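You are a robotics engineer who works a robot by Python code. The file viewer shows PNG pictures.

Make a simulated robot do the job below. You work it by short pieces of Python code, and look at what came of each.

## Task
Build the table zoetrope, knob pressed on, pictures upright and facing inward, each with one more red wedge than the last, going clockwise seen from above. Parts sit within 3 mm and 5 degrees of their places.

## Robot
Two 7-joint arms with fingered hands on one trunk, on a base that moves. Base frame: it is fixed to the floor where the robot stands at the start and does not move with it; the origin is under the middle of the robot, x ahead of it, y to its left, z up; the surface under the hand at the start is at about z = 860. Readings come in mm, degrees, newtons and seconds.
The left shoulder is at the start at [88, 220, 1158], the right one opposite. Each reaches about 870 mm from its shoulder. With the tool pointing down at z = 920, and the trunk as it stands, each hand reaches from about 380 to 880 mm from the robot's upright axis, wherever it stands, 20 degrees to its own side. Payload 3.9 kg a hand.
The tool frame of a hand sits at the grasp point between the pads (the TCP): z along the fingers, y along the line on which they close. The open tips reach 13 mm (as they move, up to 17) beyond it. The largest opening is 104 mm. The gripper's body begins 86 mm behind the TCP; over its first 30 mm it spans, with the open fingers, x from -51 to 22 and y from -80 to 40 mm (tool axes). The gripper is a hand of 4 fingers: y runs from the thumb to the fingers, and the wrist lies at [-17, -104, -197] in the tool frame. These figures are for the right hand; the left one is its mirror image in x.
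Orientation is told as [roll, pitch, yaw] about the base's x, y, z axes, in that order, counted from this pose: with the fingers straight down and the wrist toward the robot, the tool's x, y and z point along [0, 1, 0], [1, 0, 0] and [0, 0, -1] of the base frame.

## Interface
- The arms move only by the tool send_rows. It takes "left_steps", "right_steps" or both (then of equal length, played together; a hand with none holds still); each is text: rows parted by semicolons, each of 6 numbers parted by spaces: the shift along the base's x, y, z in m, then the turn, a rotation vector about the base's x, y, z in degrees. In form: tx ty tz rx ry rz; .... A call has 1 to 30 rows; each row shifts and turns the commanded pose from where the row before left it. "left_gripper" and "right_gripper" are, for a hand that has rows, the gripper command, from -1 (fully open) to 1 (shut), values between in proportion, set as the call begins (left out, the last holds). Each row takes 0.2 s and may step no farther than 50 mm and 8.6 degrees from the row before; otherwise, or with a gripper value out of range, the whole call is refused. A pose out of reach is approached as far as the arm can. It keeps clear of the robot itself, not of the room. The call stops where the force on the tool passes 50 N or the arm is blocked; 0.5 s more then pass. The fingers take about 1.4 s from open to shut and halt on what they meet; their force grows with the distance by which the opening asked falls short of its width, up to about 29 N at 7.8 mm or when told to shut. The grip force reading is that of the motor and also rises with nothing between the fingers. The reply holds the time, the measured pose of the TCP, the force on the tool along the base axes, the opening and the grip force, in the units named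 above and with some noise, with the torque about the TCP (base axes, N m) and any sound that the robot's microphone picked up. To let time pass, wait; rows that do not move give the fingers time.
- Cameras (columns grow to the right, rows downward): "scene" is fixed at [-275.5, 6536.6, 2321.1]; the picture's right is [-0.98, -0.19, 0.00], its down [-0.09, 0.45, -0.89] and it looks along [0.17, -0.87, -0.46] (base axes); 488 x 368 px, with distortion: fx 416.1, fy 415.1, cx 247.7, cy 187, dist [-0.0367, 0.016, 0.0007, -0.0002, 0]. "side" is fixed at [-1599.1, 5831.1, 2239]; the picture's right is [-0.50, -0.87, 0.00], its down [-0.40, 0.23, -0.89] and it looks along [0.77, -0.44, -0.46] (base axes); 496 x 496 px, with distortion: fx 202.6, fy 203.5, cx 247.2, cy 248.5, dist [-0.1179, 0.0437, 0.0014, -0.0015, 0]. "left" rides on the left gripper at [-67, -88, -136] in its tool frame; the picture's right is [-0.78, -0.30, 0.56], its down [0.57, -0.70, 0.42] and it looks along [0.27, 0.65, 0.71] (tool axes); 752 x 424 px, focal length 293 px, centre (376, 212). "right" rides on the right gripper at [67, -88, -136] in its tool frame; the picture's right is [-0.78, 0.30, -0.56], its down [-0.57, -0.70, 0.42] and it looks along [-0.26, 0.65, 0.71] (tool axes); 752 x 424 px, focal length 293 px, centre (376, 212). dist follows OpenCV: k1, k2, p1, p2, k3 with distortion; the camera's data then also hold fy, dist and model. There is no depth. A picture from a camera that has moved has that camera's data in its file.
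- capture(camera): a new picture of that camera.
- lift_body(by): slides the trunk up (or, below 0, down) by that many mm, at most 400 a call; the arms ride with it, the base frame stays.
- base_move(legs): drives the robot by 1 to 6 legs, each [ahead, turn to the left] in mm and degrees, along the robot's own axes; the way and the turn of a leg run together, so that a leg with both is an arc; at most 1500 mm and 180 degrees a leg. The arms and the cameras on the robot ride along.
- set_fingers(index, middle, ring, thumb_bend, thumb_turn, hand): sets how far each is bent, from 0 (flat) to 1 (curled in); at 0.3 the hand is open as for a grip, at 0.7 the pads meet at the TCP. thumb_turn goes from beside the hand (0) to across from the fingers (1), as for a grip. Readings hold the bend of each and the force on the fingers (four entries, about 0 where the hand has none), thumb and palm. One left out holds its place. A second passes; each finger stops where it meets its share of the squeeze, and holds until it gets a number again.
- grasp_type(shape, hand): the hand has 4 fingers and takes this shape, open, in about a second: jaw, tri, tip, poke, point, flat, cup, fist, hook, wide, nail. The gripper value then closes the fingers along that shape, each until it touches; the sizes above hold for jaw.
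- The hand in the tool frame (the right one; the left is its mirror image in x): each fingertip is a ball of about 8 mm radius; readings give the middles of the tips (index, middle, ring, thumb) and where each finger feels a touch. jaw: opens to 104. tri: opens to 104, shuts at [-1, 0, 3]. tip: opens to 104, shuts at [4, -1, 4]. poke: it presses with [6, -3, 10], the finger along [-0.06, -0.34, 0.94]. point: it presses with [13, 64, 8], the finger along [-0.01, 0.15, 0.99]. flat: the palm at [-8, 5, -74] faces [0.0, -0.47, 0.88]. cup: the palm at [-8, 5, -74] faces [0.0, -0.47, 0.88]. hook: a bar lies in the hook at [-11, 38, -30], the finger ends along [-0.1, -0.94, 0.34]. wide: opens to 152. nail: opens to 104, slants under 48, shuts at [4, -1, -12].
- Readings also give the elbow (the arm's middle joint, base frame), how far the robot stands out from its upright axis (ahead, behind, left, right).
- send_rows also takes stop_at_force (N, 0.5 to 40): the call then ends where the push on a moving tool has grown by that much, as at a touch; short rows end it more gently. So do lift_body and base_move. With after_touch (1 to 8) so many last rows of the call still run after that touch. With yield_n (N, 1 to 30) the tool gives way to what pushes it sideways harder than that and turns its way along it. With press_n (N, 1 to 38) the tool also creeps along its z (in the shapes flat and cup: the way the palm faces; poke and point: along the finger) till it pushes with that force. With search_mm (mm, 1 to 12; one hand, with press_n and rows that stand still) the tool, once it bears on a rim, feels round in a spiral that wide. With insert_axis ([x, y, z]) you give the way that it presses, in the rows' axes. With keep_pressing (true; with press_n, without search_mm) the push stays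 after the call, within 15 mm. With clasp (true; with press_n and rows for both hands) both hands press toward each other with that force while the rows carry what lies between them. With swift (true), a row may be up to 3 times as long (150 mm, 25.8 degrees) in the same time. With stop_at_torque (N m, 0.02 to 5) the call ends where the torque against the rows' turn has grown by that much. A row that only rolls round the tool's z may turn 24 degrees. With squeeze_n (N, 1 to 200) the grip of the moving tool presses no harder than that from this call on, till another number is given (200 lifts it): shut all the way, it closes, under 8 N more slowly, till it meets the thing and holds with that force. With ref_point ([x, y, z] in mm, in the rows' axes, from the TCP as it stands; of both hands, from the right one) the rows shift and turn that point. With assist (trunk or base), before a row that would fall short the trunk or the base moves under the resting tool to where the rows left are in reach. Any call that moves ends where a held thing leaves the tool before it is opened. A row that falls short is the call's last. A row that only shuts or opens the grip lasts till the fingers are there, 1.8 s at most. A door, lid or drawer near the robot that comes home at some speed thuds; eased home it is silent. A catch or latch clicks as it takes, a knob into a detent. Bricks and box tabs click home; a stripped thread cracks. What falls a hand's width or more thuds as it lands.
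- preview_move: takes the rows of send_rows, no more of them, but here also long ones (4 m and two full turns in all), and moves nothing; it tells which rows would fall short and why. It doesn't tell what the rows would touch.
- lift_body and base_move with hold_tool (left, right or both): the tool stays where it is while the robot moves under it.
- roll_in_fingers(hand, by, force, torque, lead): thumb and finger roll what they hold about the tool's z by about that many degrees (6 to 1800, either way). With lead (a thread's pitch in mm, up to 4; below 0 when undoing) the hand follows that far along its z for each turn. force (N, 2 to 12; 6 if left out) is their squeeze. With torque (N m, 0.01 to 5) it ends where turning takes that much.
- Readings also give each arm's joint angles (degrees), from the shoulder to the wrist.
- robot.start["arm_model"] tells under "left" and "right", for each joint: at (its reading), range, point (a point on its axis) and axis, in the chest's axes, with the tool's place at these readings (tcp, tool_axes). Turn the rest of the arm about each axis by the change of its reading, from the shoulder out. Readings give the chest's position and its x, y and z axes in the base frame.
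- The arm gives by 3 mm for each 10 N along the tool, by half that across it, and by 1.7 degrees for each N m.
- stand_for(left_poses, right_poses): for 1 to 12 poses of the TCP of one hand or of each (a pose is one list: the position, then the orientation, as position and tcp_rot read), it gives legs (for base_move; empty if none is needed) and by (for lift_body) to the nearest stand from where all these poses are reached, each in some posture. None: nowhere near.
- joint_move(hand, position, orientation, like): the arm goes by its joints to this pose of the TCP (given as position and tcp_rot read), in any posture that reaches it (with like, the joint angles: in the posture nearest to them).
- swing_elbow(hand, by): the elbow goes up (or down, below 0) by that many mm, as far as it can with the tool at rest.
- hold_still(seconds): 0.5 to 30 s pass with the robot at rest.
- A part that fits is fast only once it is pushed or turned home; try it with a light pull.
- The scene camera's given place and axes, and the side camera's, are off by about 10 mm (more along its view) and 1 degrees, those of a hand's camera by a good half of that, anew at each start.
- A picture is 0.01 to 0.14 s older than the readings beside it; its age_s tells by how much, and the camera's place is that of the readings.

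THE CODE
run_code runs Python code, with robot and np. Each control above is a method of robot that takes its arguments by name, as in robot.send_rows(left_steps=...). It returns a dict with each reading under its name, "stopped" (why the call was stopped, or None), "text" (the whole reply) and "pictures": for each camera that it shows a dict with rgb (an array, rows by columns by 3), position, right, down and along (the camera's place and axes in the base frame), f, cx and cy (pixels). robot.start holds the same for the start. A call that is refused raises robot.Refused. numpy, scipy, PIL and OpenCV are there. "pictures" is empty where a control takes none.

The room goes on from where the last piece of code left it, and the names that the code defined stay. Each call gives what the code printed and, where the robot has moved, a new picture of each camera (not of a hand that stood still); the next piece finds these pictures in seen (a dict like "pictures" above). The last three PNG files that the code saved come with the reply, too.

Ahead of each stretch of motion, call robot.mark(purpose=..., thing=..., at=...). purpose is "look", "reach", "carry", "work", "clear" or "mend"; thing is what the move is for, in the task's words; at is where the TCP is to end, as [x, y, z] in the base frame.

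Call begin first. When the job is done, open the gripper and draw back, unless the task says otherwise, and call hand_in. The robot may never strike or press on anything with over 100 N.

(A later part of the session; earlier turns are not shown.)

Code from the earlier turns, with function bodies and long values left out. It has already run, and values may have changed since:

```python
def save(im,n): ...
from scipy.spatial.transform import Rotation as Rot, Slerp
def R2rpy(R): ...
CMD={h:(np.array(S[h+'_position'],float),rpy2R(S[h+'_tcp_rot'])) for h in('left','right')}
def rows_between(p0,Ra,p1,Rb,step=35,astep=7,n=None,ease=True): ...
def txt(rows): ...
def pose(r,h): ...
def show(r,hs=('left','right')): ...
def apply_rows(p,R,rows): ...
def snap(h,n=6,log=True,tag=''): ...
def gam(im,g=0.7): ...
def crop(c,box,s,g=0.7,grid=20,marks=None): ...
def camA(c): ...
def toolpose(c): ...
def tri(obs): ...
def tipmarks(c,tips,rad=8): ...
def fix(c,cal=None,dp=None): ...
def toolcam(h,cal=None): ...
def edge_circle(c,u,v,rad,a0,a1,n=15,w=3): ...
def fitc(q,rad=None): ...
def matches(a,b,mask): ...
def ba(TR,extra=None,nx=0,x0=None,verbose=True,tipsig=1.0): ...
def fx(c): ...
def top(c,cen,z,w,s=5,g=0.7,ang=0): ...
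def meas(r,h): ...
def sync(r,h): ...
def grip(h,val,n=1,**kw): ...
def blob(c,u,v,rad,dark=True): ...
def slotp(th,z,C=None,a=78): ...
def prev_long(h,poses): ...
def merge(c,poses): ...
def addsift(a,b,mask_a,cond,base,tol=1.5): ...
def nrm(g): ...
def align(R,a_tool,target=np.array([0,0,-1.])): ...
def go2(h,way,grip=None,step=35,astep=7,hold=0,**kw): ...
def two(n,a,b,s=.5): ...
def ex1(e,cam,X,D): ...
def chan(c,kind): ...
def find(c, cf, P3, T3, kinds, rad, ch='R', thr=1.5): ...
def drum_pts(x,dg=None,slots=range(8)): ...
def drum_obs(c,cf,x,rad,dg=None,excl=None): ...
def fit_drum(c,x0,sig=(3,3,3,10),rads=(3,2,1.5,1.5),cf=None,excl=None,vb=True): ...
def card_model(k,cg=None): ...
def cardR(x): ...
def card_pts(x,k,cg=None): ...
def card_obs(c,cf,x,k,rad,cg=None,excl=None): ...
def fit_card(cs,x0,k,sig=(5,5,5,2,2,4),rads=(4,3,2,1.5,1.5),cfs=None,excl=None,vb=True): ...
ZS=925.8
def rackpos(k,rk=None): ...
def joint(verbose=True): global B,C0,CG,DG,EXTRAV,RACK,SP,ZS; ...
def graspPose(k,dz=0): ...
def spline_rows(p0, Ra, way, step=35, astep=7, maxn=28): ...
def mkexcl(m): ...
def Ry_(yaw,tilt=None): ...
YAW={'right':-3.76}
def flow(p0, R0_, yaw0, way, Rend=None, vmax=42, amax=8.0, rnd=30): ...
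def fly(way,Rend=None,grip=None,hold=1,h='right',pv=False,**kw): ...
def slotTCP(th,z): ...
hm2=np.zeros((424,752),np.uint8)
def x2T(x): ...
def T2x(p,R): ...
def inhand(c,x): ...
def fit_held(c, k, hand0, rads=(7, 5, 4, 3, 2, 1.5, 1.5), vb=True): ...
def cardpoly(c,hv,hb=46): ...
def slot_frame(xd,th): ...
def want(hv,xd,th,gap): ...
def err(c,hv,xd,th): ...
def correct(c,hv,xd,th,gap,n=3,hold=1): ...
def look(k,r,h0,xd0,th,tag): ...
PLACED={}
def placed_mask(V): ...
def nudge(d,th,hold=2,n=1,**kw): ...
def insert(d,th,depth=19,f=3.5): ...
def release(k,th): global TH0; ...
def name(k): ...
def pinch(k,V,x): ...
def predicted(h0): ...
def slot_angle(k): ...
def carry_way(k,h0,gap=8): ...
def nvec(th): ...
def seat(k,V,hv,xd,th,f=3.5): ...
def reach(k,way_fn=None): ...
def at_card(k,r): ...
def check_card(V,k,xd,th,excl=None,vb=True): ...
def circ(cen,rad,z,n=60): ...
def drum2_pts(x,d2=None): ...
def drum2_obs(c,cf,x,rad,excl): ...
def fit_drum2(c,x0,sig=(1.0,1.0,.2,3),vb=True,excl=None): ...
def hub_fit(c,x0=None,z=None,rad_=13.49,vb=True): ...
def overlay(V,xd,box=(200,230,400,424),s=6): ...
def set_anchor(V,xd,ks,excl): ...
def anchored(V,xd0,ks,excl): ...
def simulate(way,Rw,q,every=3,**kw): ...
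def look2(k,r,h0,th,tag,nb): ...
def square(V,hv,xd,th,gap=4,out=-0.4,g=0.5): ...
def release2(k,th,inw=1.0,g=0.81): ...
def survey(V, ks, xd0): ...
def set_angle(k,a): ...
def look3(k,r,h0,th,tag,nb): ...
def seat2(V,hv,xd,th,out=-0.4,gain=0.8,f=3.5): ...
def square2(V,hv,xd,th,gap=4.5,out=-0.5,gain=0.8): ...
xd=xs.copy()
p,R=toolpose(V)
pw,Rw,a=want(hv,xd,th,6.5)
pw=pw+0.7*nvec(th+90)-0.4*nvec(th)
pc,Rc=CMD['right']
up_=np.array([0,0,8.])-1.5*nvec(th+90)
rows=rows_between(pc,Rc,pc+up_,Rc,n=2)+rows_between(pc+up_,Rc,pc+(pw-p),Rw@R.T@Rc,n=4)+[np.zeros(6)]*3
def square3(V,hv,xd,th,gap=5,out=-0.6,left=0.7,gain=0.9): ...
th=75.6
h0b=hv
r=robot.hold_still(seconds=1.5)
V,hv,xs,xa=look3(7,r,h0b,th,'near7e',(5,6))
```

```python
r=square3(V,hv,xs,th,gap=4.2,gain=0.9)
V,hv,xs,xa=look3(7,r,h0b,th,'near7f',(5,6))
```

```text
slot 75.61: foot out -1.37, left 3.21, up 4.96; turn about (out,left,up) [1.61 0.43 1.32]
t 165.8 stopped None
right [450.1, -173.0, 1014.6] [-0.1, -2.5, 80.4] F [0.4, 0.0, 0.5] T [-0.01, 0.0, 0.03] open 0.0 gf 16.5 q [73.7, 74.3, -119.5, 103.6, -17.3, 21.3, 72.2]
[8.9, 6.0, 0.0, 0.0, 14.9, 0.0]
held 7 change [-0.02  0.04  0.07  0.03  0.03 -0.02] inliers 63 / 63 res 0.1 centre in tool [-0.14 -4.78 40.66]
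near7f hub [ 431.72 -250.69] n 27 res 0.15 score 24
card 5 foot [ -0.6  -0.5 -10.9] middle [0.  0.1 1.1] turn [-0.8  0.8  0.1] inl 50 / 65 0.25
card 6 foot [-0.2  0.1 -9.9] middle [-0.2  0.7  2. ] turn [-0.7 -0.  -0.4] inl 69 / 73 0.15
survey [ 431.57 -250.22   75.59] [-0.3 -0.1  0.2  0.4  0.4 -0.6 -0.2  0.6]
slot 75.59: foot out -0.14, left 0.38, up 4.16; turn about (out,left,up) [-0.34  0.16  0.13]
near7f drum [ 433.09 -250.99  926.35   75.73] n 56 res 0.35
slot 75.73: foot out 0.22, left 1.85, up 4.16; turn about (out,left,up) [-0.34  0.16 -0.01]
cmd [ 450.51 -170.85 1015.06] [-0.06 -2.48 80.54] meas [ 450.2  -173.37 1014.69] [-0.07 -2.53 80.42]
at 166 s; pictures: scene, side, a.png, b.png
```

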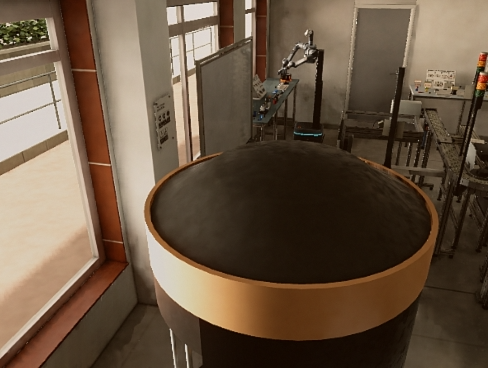

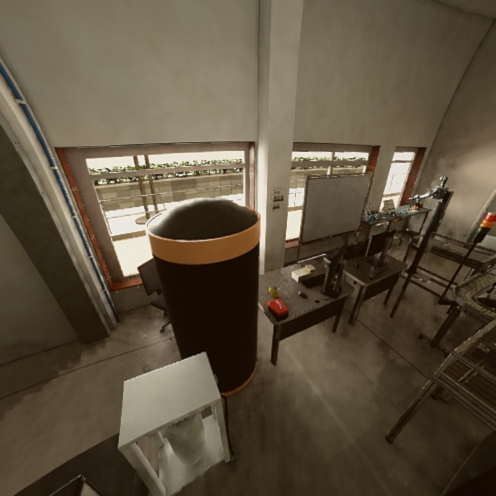

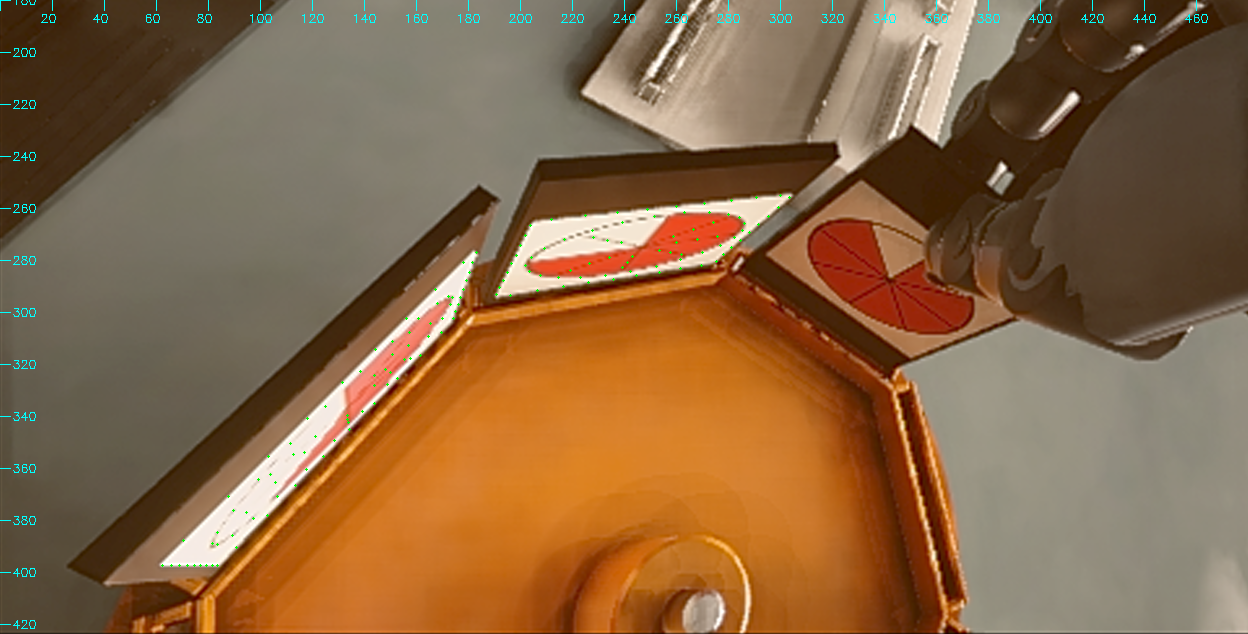

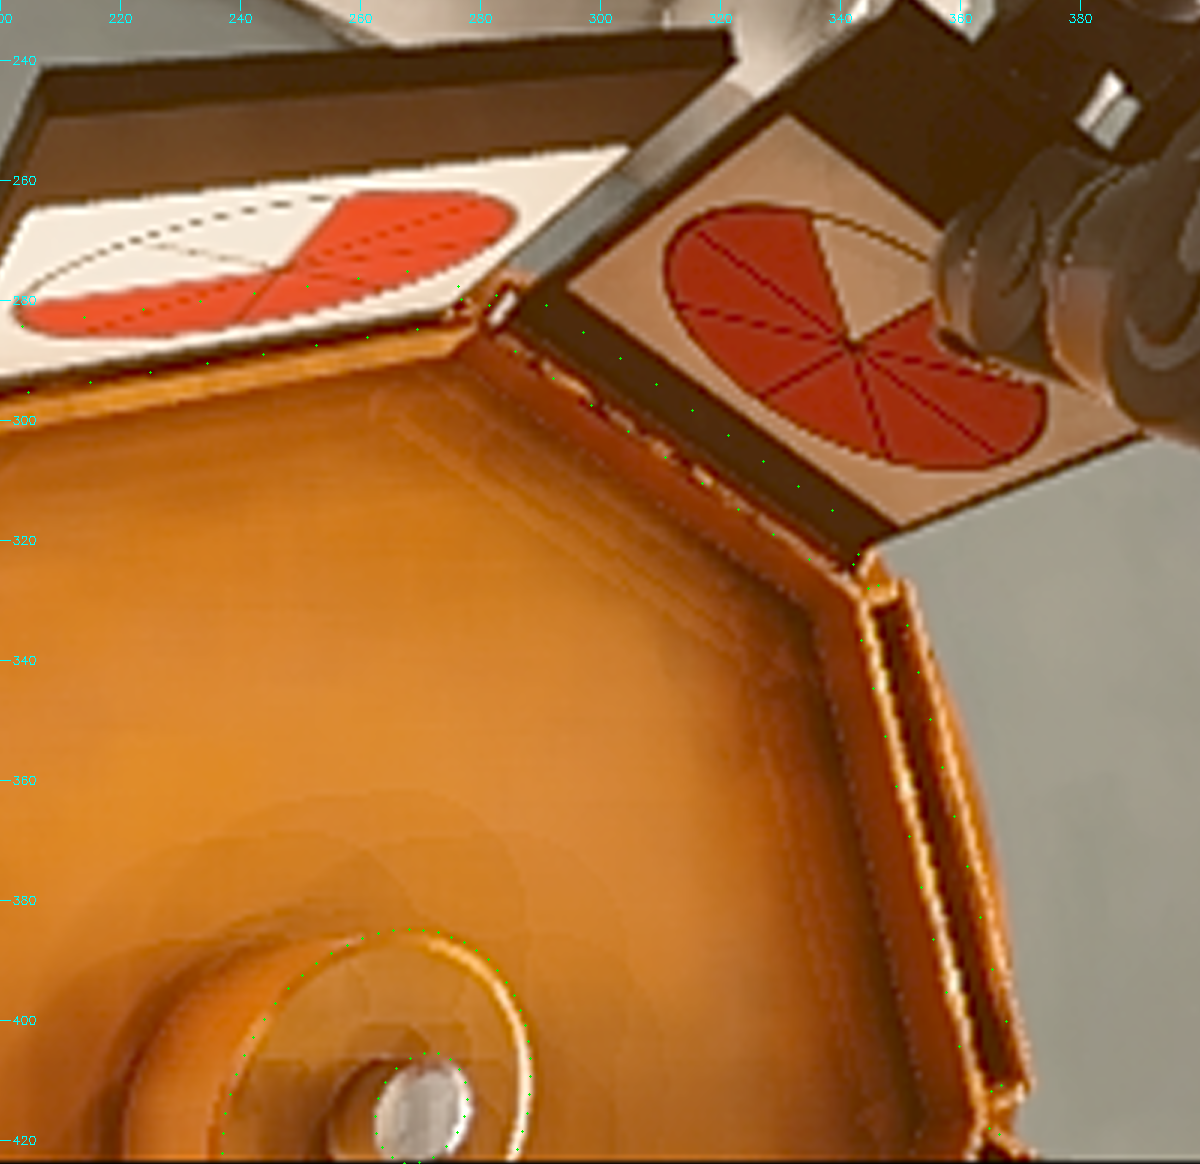

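```python
r=insert([-0.1,0.3],th,depth=21,f=3)
V,hv,xs,xa=look3(7,r,h0b,th,'in7b',(6,))
```

```text
t 168.7 stopped stopped in row 12 (right hand): the force on the tool changed by as much as was asked; the commanded pose now lies on the row's line, as far along as the tool got
right [448.4, -172.5, 999.3] [-0.1, -2.5, 80.4] F [-0.1, -0.1, 0.9] T [0.0, -0.02, 0.0] open 0.0 gf 15.4 q [70.8, 72.9, -118.1, 102.0, -16.4, 20.6, 70.3]
[9.3, 6.6, 0.0, 0.1, 16.2, 0.0] []
held 7 change [-0.24 -0.11 -0.01  0.52  0.22 -1.35] inliers 62 / 62 res 0.12 centre in tool [-0.34 -5.27 40.54]
in7b hub [ 431.81 -250.01] n 26 res 0.15 score 23
card 6 foot [ -1.1   2.5 -11.5] middle [-2.5  1.8  0.5] turn [ 0.8 -1.7  0.8] inl 65 / 69 0.17
survey [ 431.47 -250.45   76.84] [-0.1  0.5 -0.7 -0.4 -0.5]
slot 76.84: foot out -0.98, left -0.11, up -11.28; turn about (out,left,up) [-0.27  0.76  0.25]
in7b drum [ 432.62 -251.62  925.52   76.71] n 44 res 0.25
slot 76.71: foot out -0.11, left 1.45, up -11.28; turn about (out,left,up) [-0.27  0.76  0.37]
cmd [ 450.19 -170.88  999.3 ] [-0.06 -2.48 80.54] meas [ 448.82 -173.11  999.17] [-0.08 -2.43 80.45]
at 169 s; pictures: scene, right, side, a.png, b.png
```

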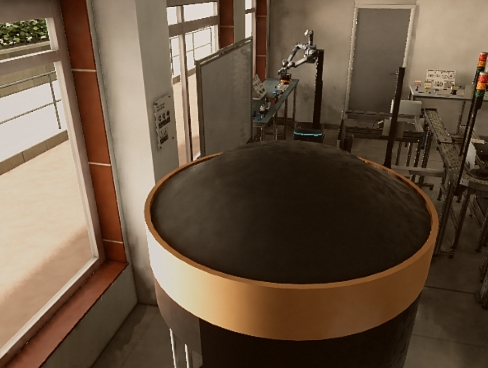

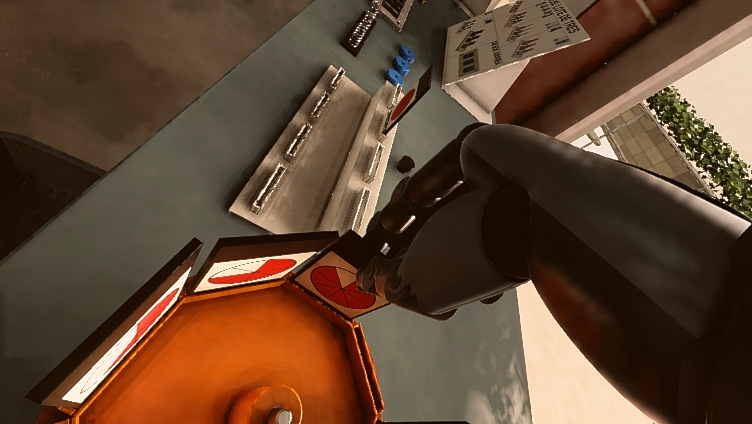

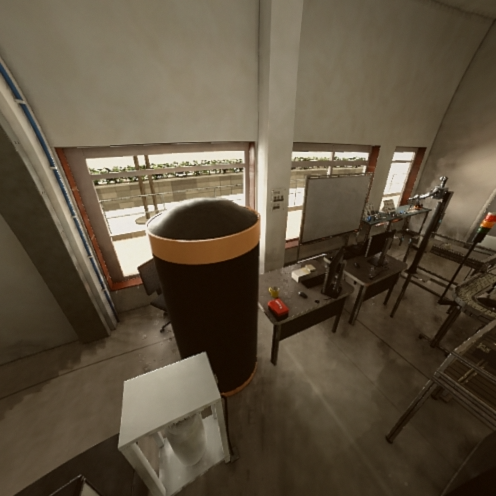

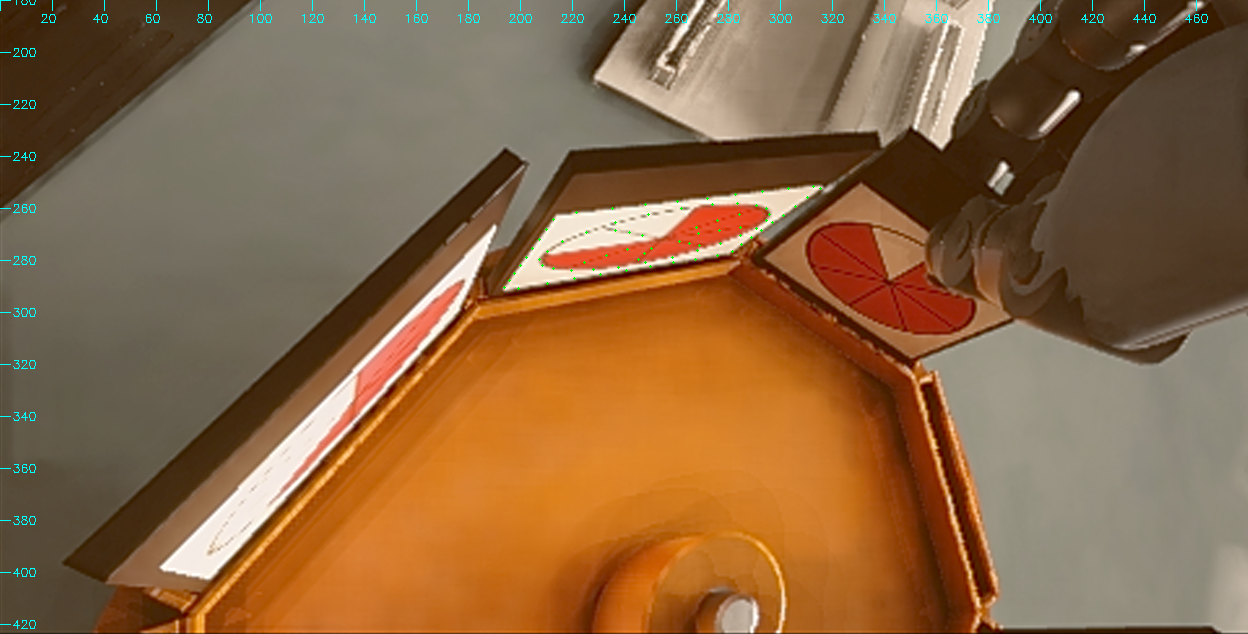

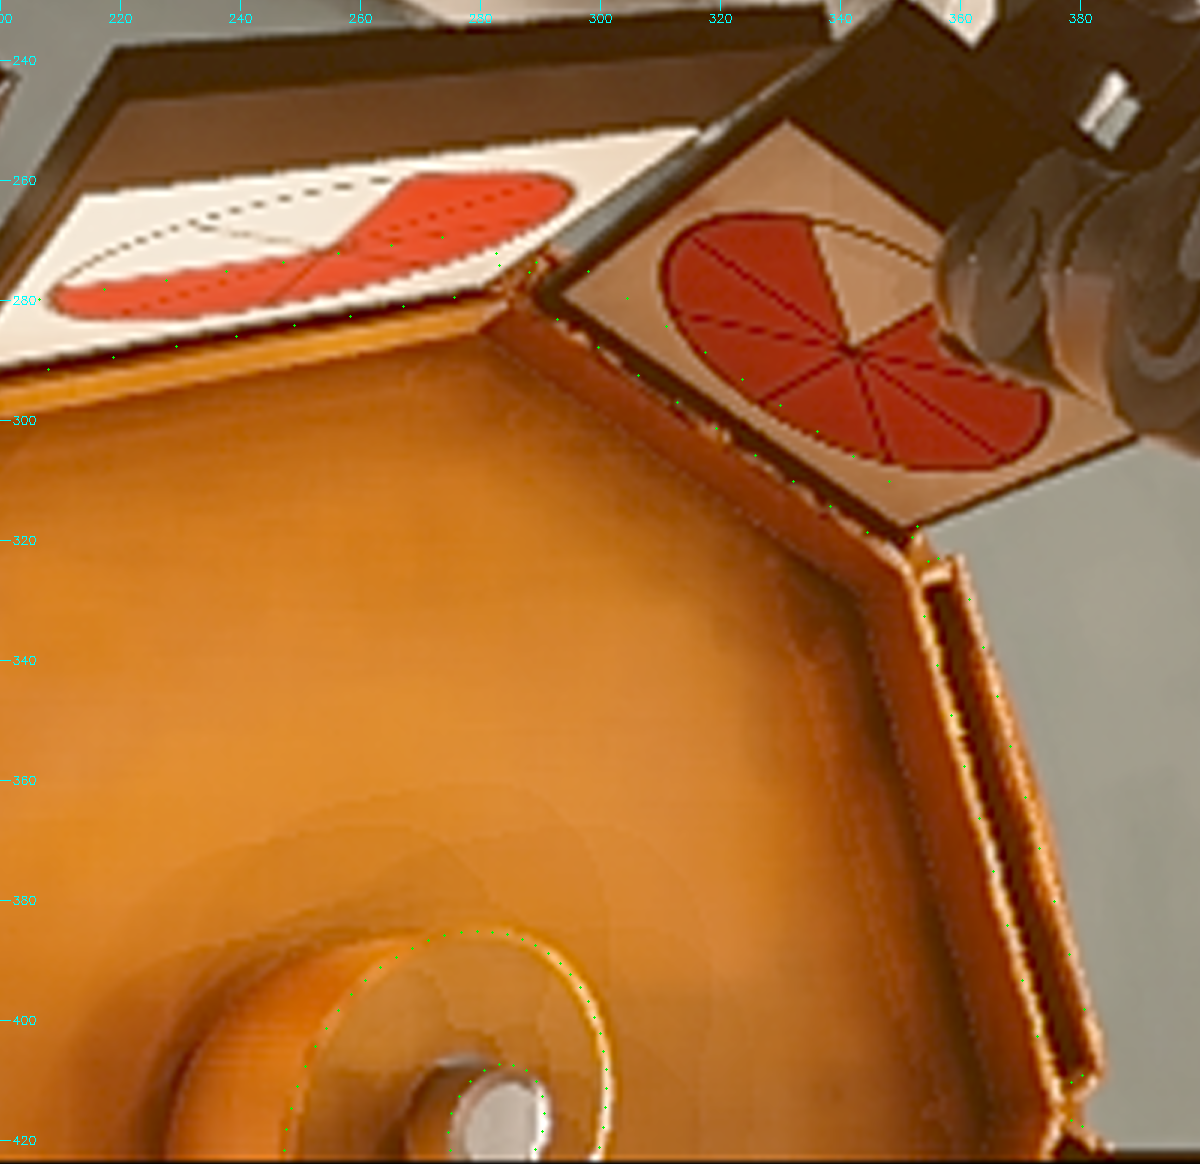

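```python
set_angle(6,76.8+45)
r,V=release2(7,76.8,inw=0.8)
y=hub_fit(V); xd=survey(V,(5,6,7),np.r_[y,ZS,76.8]); set_angle(7,xd[3]); print(PLACED); Vr7=V
```

```text
t 170.7 stopped None
right [448.9, -173.8, 998.3] [-0.1, -2.5, 80.4] F [-0.3, -0.1, 0.6] T [0.0, -0.02, -0.01] open 8.5 gf 0.1 q [70.6, 73.0, -118.0, 101.8, -16.3, 20.8, 70.1]
[[8.2, 11.9, 3.8], [-11.0, 13.2, 4.5], [-30.4, -7.7, -54.2], [-0.3, -14.1, 2.7]] [0.1, 0.1, 0.0, 0.1, 0.1, 0.0]
rel7 hub [ 431.67 -250.45] n 29 res 0.16 score 25
card 5 foot [ -0.7   0.  -10.3] middle [-0.3 -0.1  1.7] turn [ 0.1  0.5 -0.1] inl 48 / 66 0.25
card 6 foot [ -0.5   0.2 -10.5] middle [-0.2  0.3  1.5] turn [-0.2  0.3 -0.4] inl 73 / 75 0.14
card 7 foot [  0.1  -0.8 -11.5] middle [-1.6 -0.3  0.5] turn [-0.6 -2.1 -0.6] inl 53 / 57 0.18
survey [ 431.75 -250.05   76.66] [ 0.2  1.   0.1 -0.1  1.1 -0.5  1.8 -1.  -0.8  0.1  0.5]
{1: np.float64(-13.33630408224667), 2: np.float64(-58.33630408224667), 3: np.float64(-103.33630408224667), 4: np.float64(211.66369591775333), 5: np.float64(166.66369591775333), 6: np.float64(121.66369591775333), 7: np.float64(76.66369591775333)}
at 171 s; pictures: scene, right, side, a.png
```

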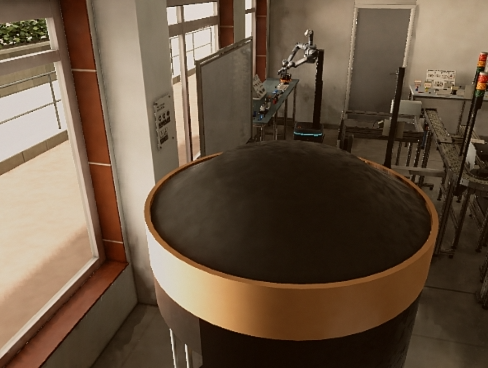

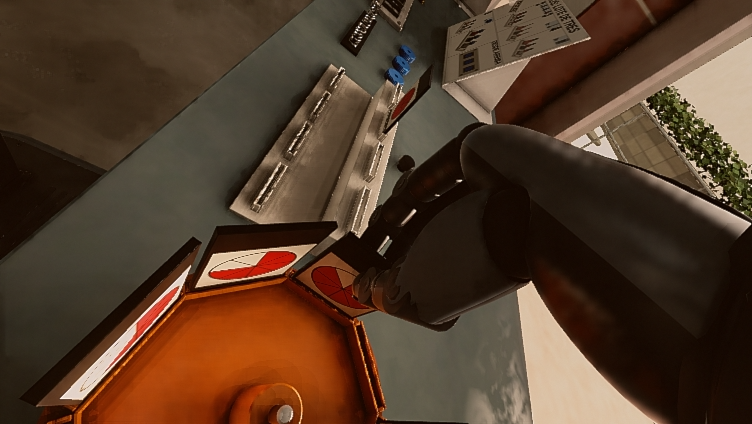

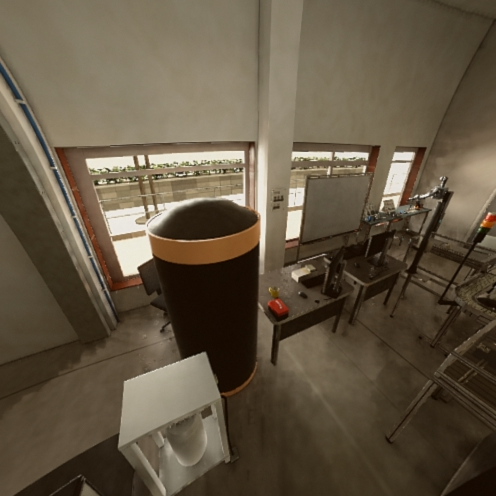

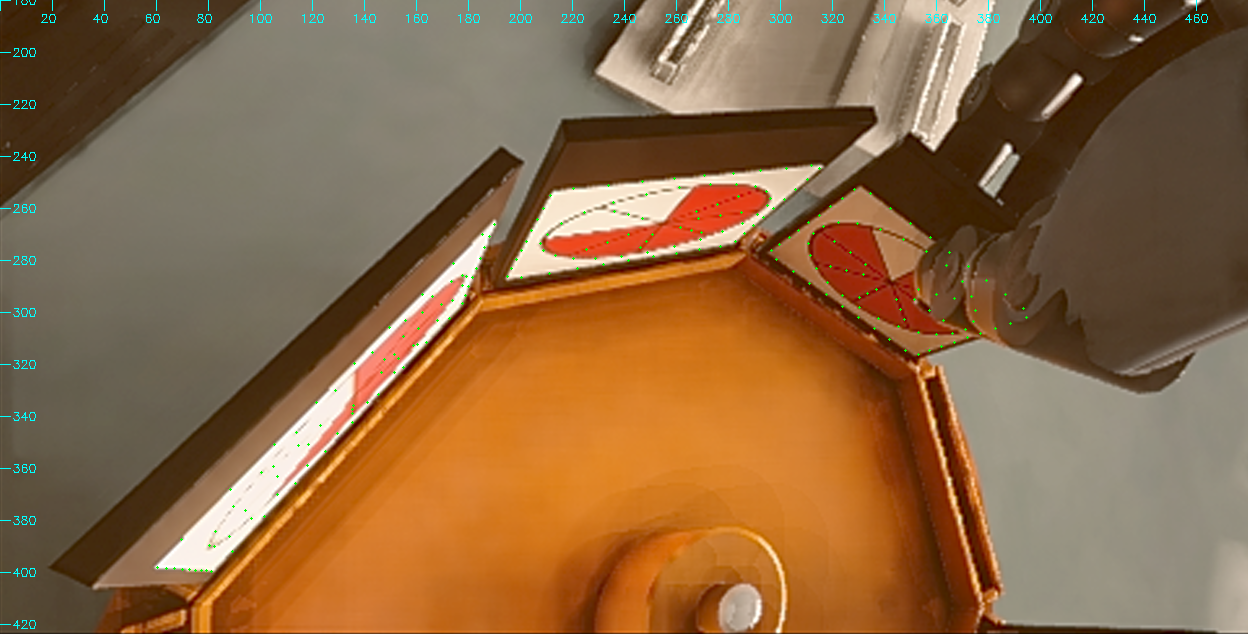

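```python
r=robot.hold_still(seconds=1.0); print(r['right_finger forces'],r.get('right_touch'))
def resnap(tag,r):
    V=snap('right',6,tag=tag); merge(V,[r['right_position']])
    V['cexcl']=mkexcl(np.maximum(hm2,np.roll(hm2,(6,-3),(0,1)))); V['dexcl']=mkexcl(np.maximum(hm2,placed_mask(V))); return V
V=resnap('rel7b',r); y=hub_fit(V); xd=survey(V,(5,6,7),np.r_[y,ZS,76.7])
x7=check_card(V,7,xd,PLACED[7],V['cexcl']); p,R=toolpose(V); print('face at tip height, in tool',(R.T@(x7[:3]+cardR(x7)@[0,0,37]-p)).round(1),r['right_fingertips'])
```

```text
[0.0, 0.0, 0.0, 0.1, 0.0, 0.0] None
rel7b hub [ 431.66 -250.46] n 29 res 0.18 score 25
card 5 foot [ -0.7   0.1 -10.5] middle [-0.3  0.   1.5] turn [ 0.1  0.5 -0. ] inl 48 / 65 0.25
card 6 foot [ -0.5   0.3 -10.5] middle [-0.3  0.4  1.5] turn [-0.2  0.3 -0.4] inl 72 / 74 0.13
card 7 foot [  0.2  -0.7 -11.5] middle [-1.6 -0.1  0.4] turn [-0.6 -2.2 -0.5] inl 53 / 57 0.18
survey [ 431.74 -250.06   76.65] [ 0.2  1.   0.1 -0.1  1.1 -0.5  1.8 -1.  -0.8  0.1  0.5]
card 7 foot [ -0.3  -0.6 -11.5] middle [-2.  -0.1  0.4] turn [-0.6 -2.2 -0.5] inl 53 / 57 0.18
face at tip height, in tool [-0.1 -5.1  3.1] [[8.2, 11.9, 3.8], [-11.0, 13.2, 4.5], [-30.4, -7.7, -54.2], [-0.3, -14.1, 2.7]]
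at 172 s; pictures: scene, side, a.png
```

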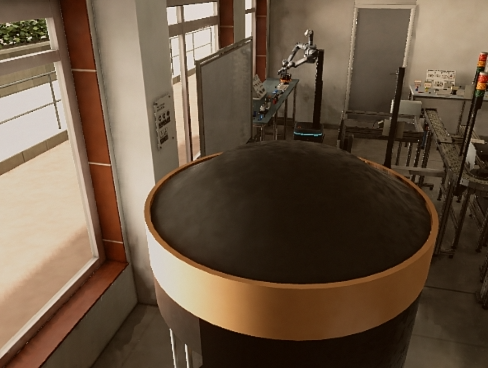

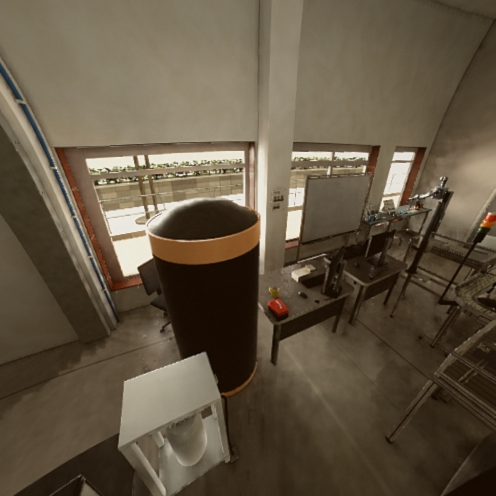

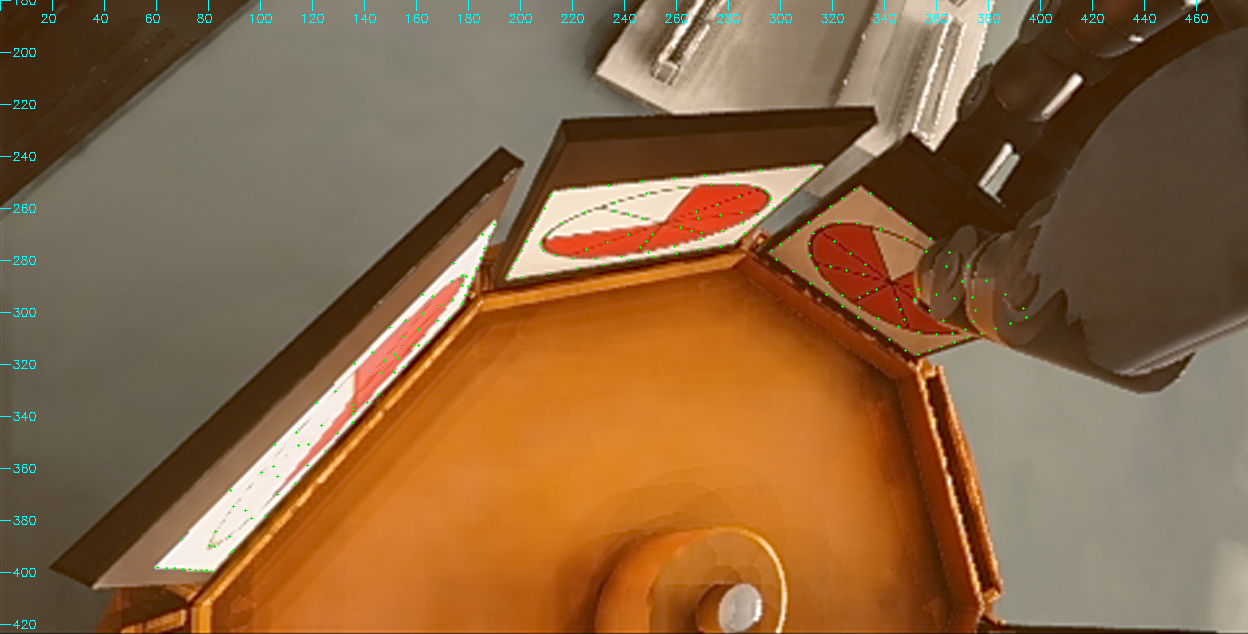

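```python
robot.mark(purpose='work',thing=name(7),at=[float(v) for v in (CMD['right'][0]+3*nvec(76.7)).round()])
r=nudge([2.8,0,0],76.7,hold=3,n=2)
V=resnap('rel7c',r); y=hub_fit(V); xd=survey(V,(5,6,7),np.r_[y,ZS,76.7])
x7=check_card(V,7,xd,PLACED[7],V['cexcl']); p,R=toolpose(V); print('face at tip height, in tool',(R.T@(x7[:3]+cardR(x7)@[0,0,37]-p)).round(1),r['right_fingertips'],r['right_finger forces'])
```

```text
t 172.7 stopped None
right [449.0, -172.3, 999.2] [-0.1, -2.5, 80.4] F [0.0, -0.1, 0.8] T [0.03, -0.01, 0.04] open 8.6 gf 0.0 q [70.7, 72.6, -118.0, 101.8, -16.3, 20.6, 70.3]
rel7c hub [ 431.71 -250.37] n 25 res 0.12 score 23
card 5 foot [ -0.6   0.2 -10. ] middle [-0.2  0.3  2. ] turn [-0.2  0.4  0.1] inl 46 / 64 0.25
card 6 foot [ -0.4   0.5 -10. ] middle [-0.2  0.8  2. ] turn [-0.3  0.2 -0.2] inl 71 / 75 0.15
card 7 foot [  0.   -0.3 -10.7] middle [-0.1  0.2  1.3] turn [-0.5 -0.2 -0.7] inl 52 / 58 0.21
survey [ 431.63 -249.89   76.75] [ 0.2  0.9  0.1 -0.   1.1 -0.4  1.3 -0.8 -1.2 -0.1  0.6]
card 7 foot [ -0.6  -0.4 -10.3] middle [-0.7  0.   1.7] turn [-0.6 -0.1 -0.5] inl 52 / 58 0.2
face at tip height, in tool [ 0.  -4.6  2.3] [[8.2, 11.9, 3.8], [-11.0, 13.2, 4.5], [-30.4, -7.7, -54.2], [-0.3, -14.1, 2.7]] [0.1, 0.1, 0.0, 0.1, 0.0, 0.0]
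at 173 s; pictures: scene, side, a.png
```

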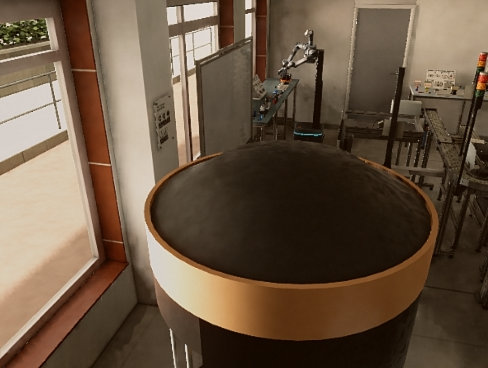

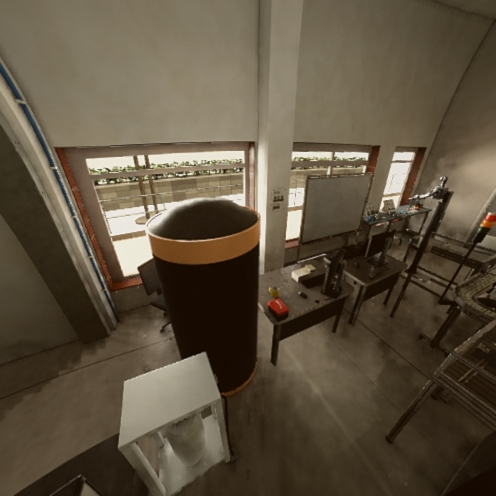

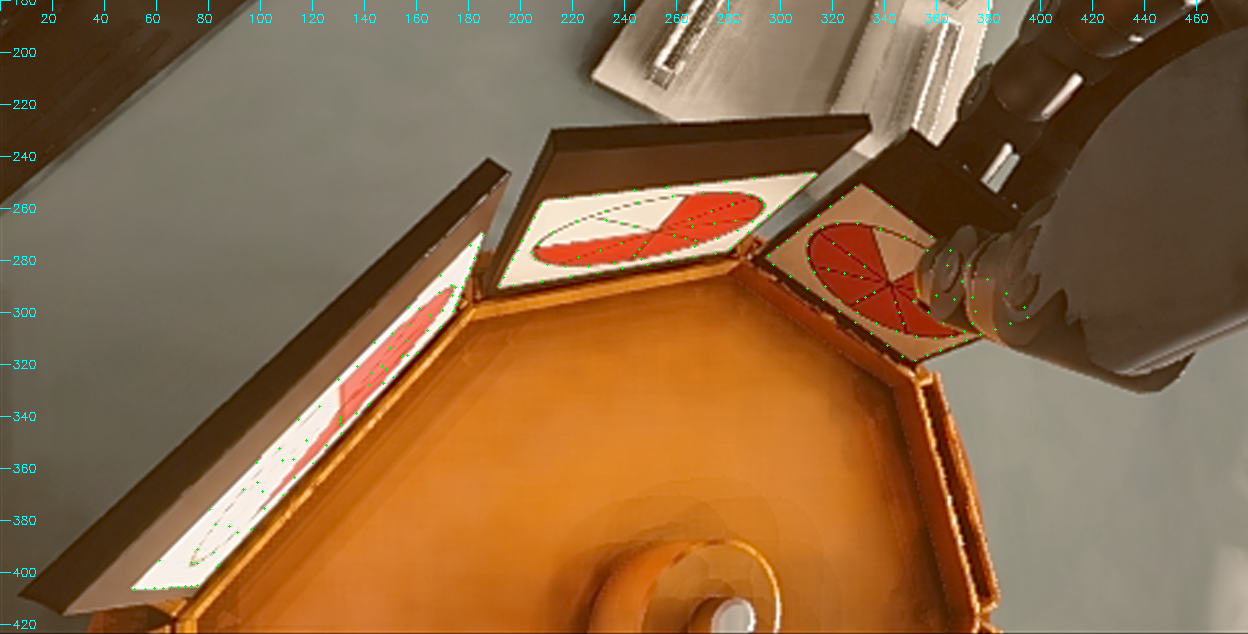

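```python
set_angle(7,76.7)
way=reach(8); fly(way,pv=True,amax=8)
r=fly(way,grip=0.42,hold=2,amax=8)
V,x=at_card(8,r); Vat8=V
it=inhand(V,x)[0]; assert abs(it[0]+1)<4 and abs(it[1]+2.75)<4 and abs(it[2]-41.5)<4
r,h0=pinch(8,V,x); h0=(np.array([h0[0][0],-3.0,h0[0][2]]),h0[1])
assert r['right_finger forces'][0]>2 and r['right_finger forces'][1]>2
YPRED=np.array([0.2,-.4,-.3,2.3,-0.5,2.0])
th,pw,Rw,yw=carry_way(8,h0,gap=10); p=CMD['right'][0]; y0=YAW['right']; print(th,pw,yw)
out=pw+30*nvec(th)
way=[(p+[0,0,50],y0),(np.r_[out[0],out[1]+45,1042],yw-4),(np.r_[out[:2],1036],yw)]
fly(way,Rend=Rw,pv=True,amax=8,rnd=20)
robot.mark(purpose='carry',thing=name(8),at=[float(v) for v in (pw-[0,0,22]).round()])
r=fly(way,Rend=Rw,amax=8,rnd=20,hold=1)
V,hv,xs,xa=look3(8,r,h0,th,'out8',(6,7))
```

```text
18 rows: every row is in reach
t 176.7 stopped None
right [479.5, 87.5, 991.5] [-0.1, -0.3, -3.9] F [-0.2, -0.3, -0.7] T [0.01, 0.04, 0.05] open 27.2 gf 0.0 q [82.5, 18.6, -114.9, 100.4, 34.8, -69.5, 129.2]
cmd [478.9  89.3 992.6] [-0.   0.  -3.8] [0.0, 0.1, 0.0, 0.1, 0.0, 0.1]
card 8 [475.79  89.61 951.2   -0.12  -0.15  -4.04] sd [0.16 0.13 0.3  0.32 0.17 0.35] n [55] res 0.13
expected [476.12  88.52 951.14   0.04   0.05  -3.75] in tool [ 1.45 -3.8  39.06]
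shift [-0.3  1.1  0.1]
t 178.8 stopped None
right [479.4, 89.0, 990.9] [0.0, -0.3, -3.9] F [1.4, -0.5, -0.4] T [0.05, -0.03, -0.03] open 0.0 gf 15.9 q [83.4, 18.3, -115.3, 100.5, 35.4, -69.3, 129.7]
[9.2, 6.6, 0.1, 0.1, 15.5, 0.0] [[7.1, 1.3, 5.4], [-11.3, 0.0, 3.2], None, [-1.0, -3.0, 2.7]]
in tool [ 0.59 -4.33 39.97]
31.700000000000045 [ 499.25399028 -207.80583263 1019.42331171] 33.883568698174884
12 rows: every row is in reach
t 181.6 stopped None
right [522.9, -194.7, 1035.8] [0.6, -2.5, 33.7] F [-0.1, -0.8, -0.5] T [-0.01, 0.0, 0.01] open 0.0 gf 16.2 q [79.6, 75.7, -123.9, 109.9, -9.3, -11.0, 103.5]
cmd [ 524.8 -192.  1036. ] [ 0.5 -2.4 33.9] [8.9, 6.2, 0.0, 0.1, 15.2, 0.0]
held 8 change [-1.06 -0.09 -1.12  3.12  0.13 -0.56] inliers 64 / 66 res 0.15 centre in tool [-0.41 -5.09 38.67]
code53:13: RuntimeWarning: Mean of empty slice.
  if best is None or sc>best[0]: best=(sc,y,ok.sum(),e.mean())
numpy/_core/_methods.py:144: RuntimeWarning: invalid value encountered in scalar divide
  ret = ret.dtype.type(ret / rcount)
out8 hub [ 431.36 -248.79] n 0 res nan score 0
card 6 foot [ -0.8   1.6 -12.1] middle [-0.6  1.5 -0.1] turn [ 0.1  0.3 -0.1] inl 33 / 37 0.2
card 7 foot [ -1.9   0.4 -11.3] middle [0.6 0.5 0.6] turn [-0.1  3.  -0.2] inl 59 / 65 0.16
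survey [ 430.35 -249.56   31.61] [ 0.3  0.7  0.  -0.4 -0.4 -0.2 -1.3 -1. ]
slot 31.61: foot out 27.15, left -1.63, up 27.09; turn about (out,left,up) [0.67 0.68 2.43]
out8 drum [ 431.34 -249.94  925.7    31.33] n 30 res 0.25
slot 31.33: foot out 26.51, left -0.27, up 27.09; turn about (out,left,up) [0.67 0.68 2.71]
cmd [ 524.78 -192.04 1036.  ] [ 0.51 -2.42 33.88] meas [ 522.72 -195.18 1035.67] [ 0.62 -2.56 33.64]
at 182 s; pictures: scene, right, side, a.png, b.png
```

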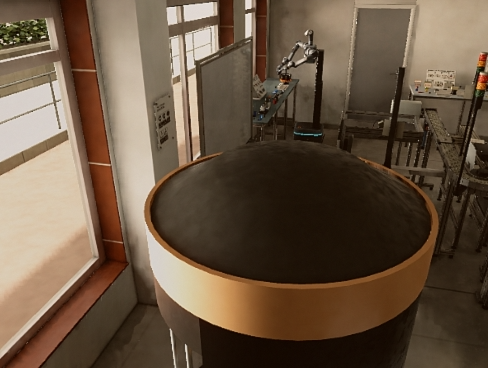

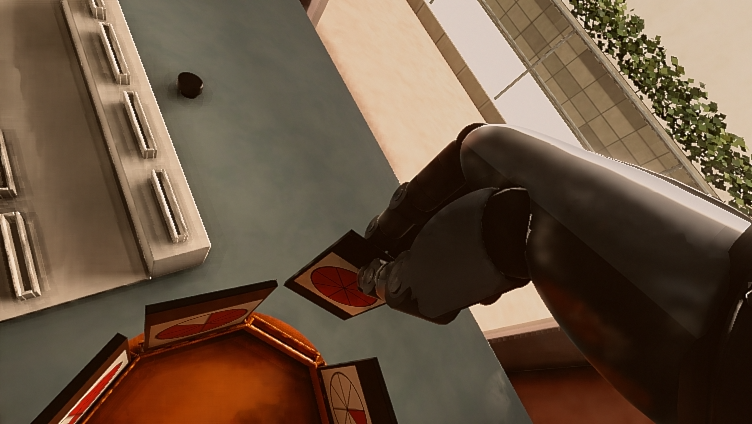

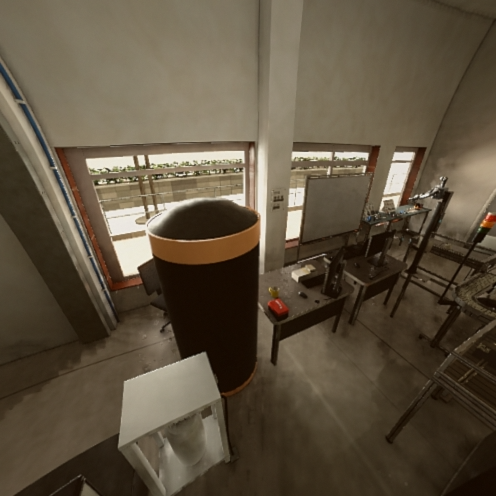

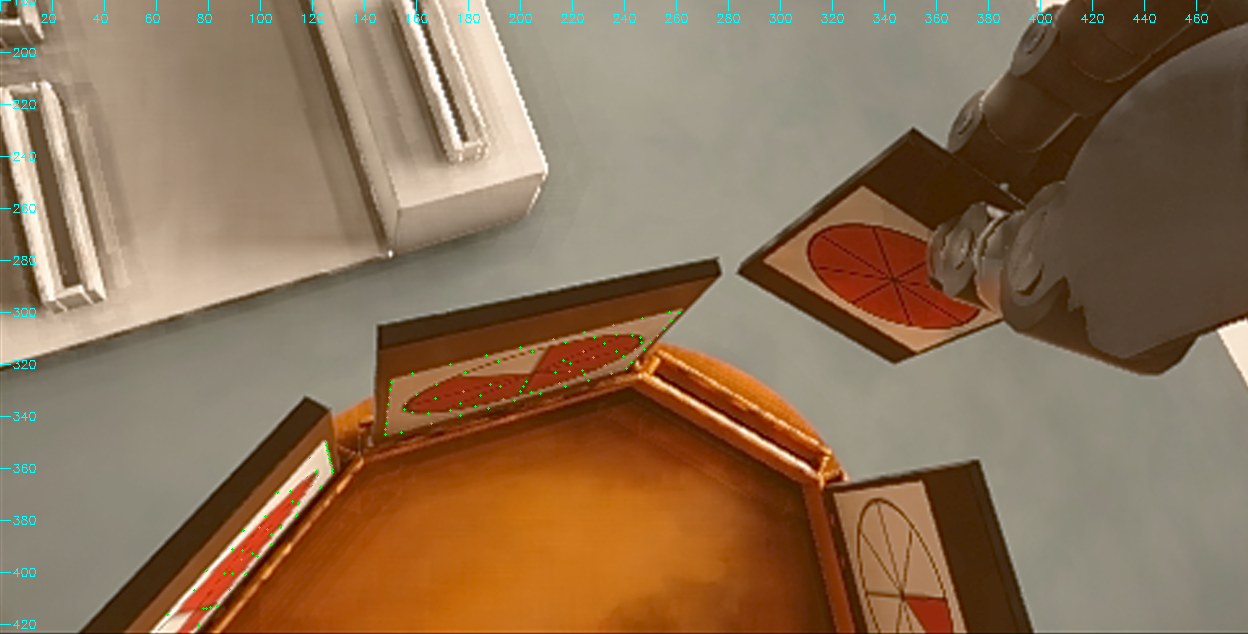

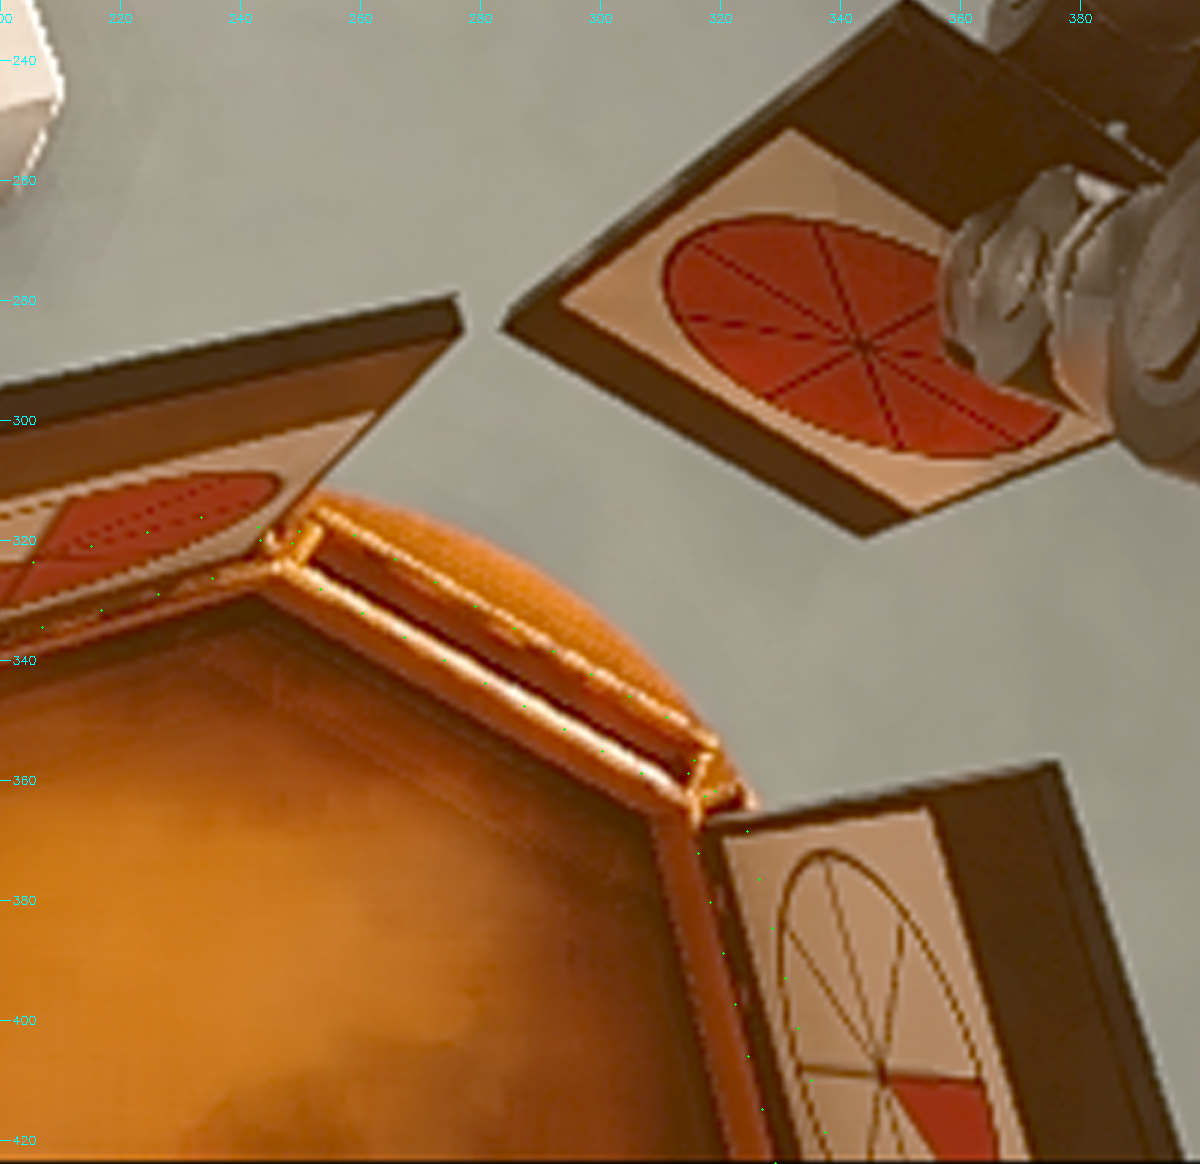

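```python
import inspect
print(CMD['right'][0], R2rpy(CMD['right'][1]), th, xs, xa, h0, hv)
```

```text
[ 524.77832356 -192.0416831  1036.        ] [ 0.51315794 -2.42203446 33.8835687 ] 31.700000000000045 [ 430.35153277 -249.55581741  925.69837363   31.60800574] [ 431.34263004 -249.94210255  925.70151257   31.32804299] (array([ 0.59259703, -3.        , 39.96944661]), array([[-0.00339996,  0.99999372,  0.00099534],
       [ 0.99999232,  0.00339801,  0.00195279],
       [ 0.00194939,  0.00100197, -0.9999976 ]])) (array([-0.41304871, -5.09034594, 38.66792518]), array([[ 0.00641746,  0.9999789 , -0.00100829],
       [ 0.9983885 , -0.0063504 ,  0.05639213],
       [ 0.05638454, -0.00136856, -0.99840819]]))
at 182 s; pictures: none, as the robot has not moved
```

```python
p,R=toolpose(V); e,rot=err(V,hv,xs,th); pw,Rw,a=want(hv,xs,th,7); pc,Rc=CMD['right']
pw=pw+(-0.2)*nvec(th)+0.6*nvec(th+90)
pt=pc+(pw-p); Rt=Rw@R.T@Rc
print(pt,R2rpy(Rt))
# smooth: ease-in/out fractions
fr=np.array([0.10,0.32,0.58,0.80,0.94,1.0]); dfr=np.diff(np.r_[0,fr])
rvv=np.degrees(Rot.from_matrix(Rt@Rc.T).as_rotvec())
rfr=np.diff(np.r_[0,0.3,0.7,1,1,1,1])
lat=((pt-pc)@nvec(th+90))*nvec(th+90); rest=(pt-pc)-lat
rows=[np.r_[(rest*d+lat*q)/1000,rvv*q] for d,q in zip(dfr,rfr)]+[np.zeros(6)]*2
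r=robot.send_rows(right_steps=txt(rows),stop_at_force=4); CMD['right']=apply_rows(pc,Rc,rows); show(r,('right',)); print(r['stopped'],r['right_finger forces'])
V,hv,xs,xa=look3(8,r,h0,th,'near8',(6,7))
save(V['rgb'].astype(np.uint8),'a.png')
```

```text
slot 31.61: foot out 27.15, left -1.63, up 27.09; turn about (out,left,up) [0.67 0.68 2.43]
[ 499.00666984 -204.21958588 1015.92406924] [-0.16899268 -3.08937336 31.48429586]
t 183.7 stopped None
right [498.0, -207.9, 1015.4] [0.0, -3.1, 31.1] F [-0.4, 0.0, 0.0] T [-0.03, 0.01, -0.01] open 0.0 gf 16.1 q [70.8, 78.6, -118.8, 112.1, -15.3, -15.1, 105.1]
None [9.6, 5.5, 0.1, 0.0, 15.1, 0.0]
held 8 change [-1.07 -0.13 -0.95  3.56  1.12 -1.3 ] inliers 64 / 67 res 0.17 centre in tool [ 0.16 -5.43 38.77]
near8 hub [ 430.66 -250.08] n 25 res 0.15 score 22
card 6 foot [ -0.3   1.  -11.9] middle [-0.   0.2  0.1] turn [ 1.   0.4 -0.3] inl 40 / 62 0.34
card 7 foot [ -0.7  -0.1 -11.4] middle [ 1.9 -0.   0.5] turn [-0.1  3.1 -0.2] inl 65 / 74 0.21
survey [ 430.2  -249.92   31.57] [ 0.3  1.4 -0.2  0.1 -0.6 -0.2 -0.6  0.2]
slot 31.57: foot out -0.33, left 1.31, up 6.94; turn about (out,left,up) [0.84 0.58 0.79]
near8 drum [ 430.32 -249.26  925.7    30.62] n 26 res 0.56
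slot 30.62: foot out -0.81, left 2.10, up 6.94; turn about (out,left,up) [0.84 0.59 1.74]
cmd [ 499.01 -204.22 1015.92] [-0.17 -3.09 31.48] meas [ 497.7  -207.75 1015.66] [-0.18 -3.08 31.24]
at 184 s; pictures: scene, right, side, b.png, a.png
```

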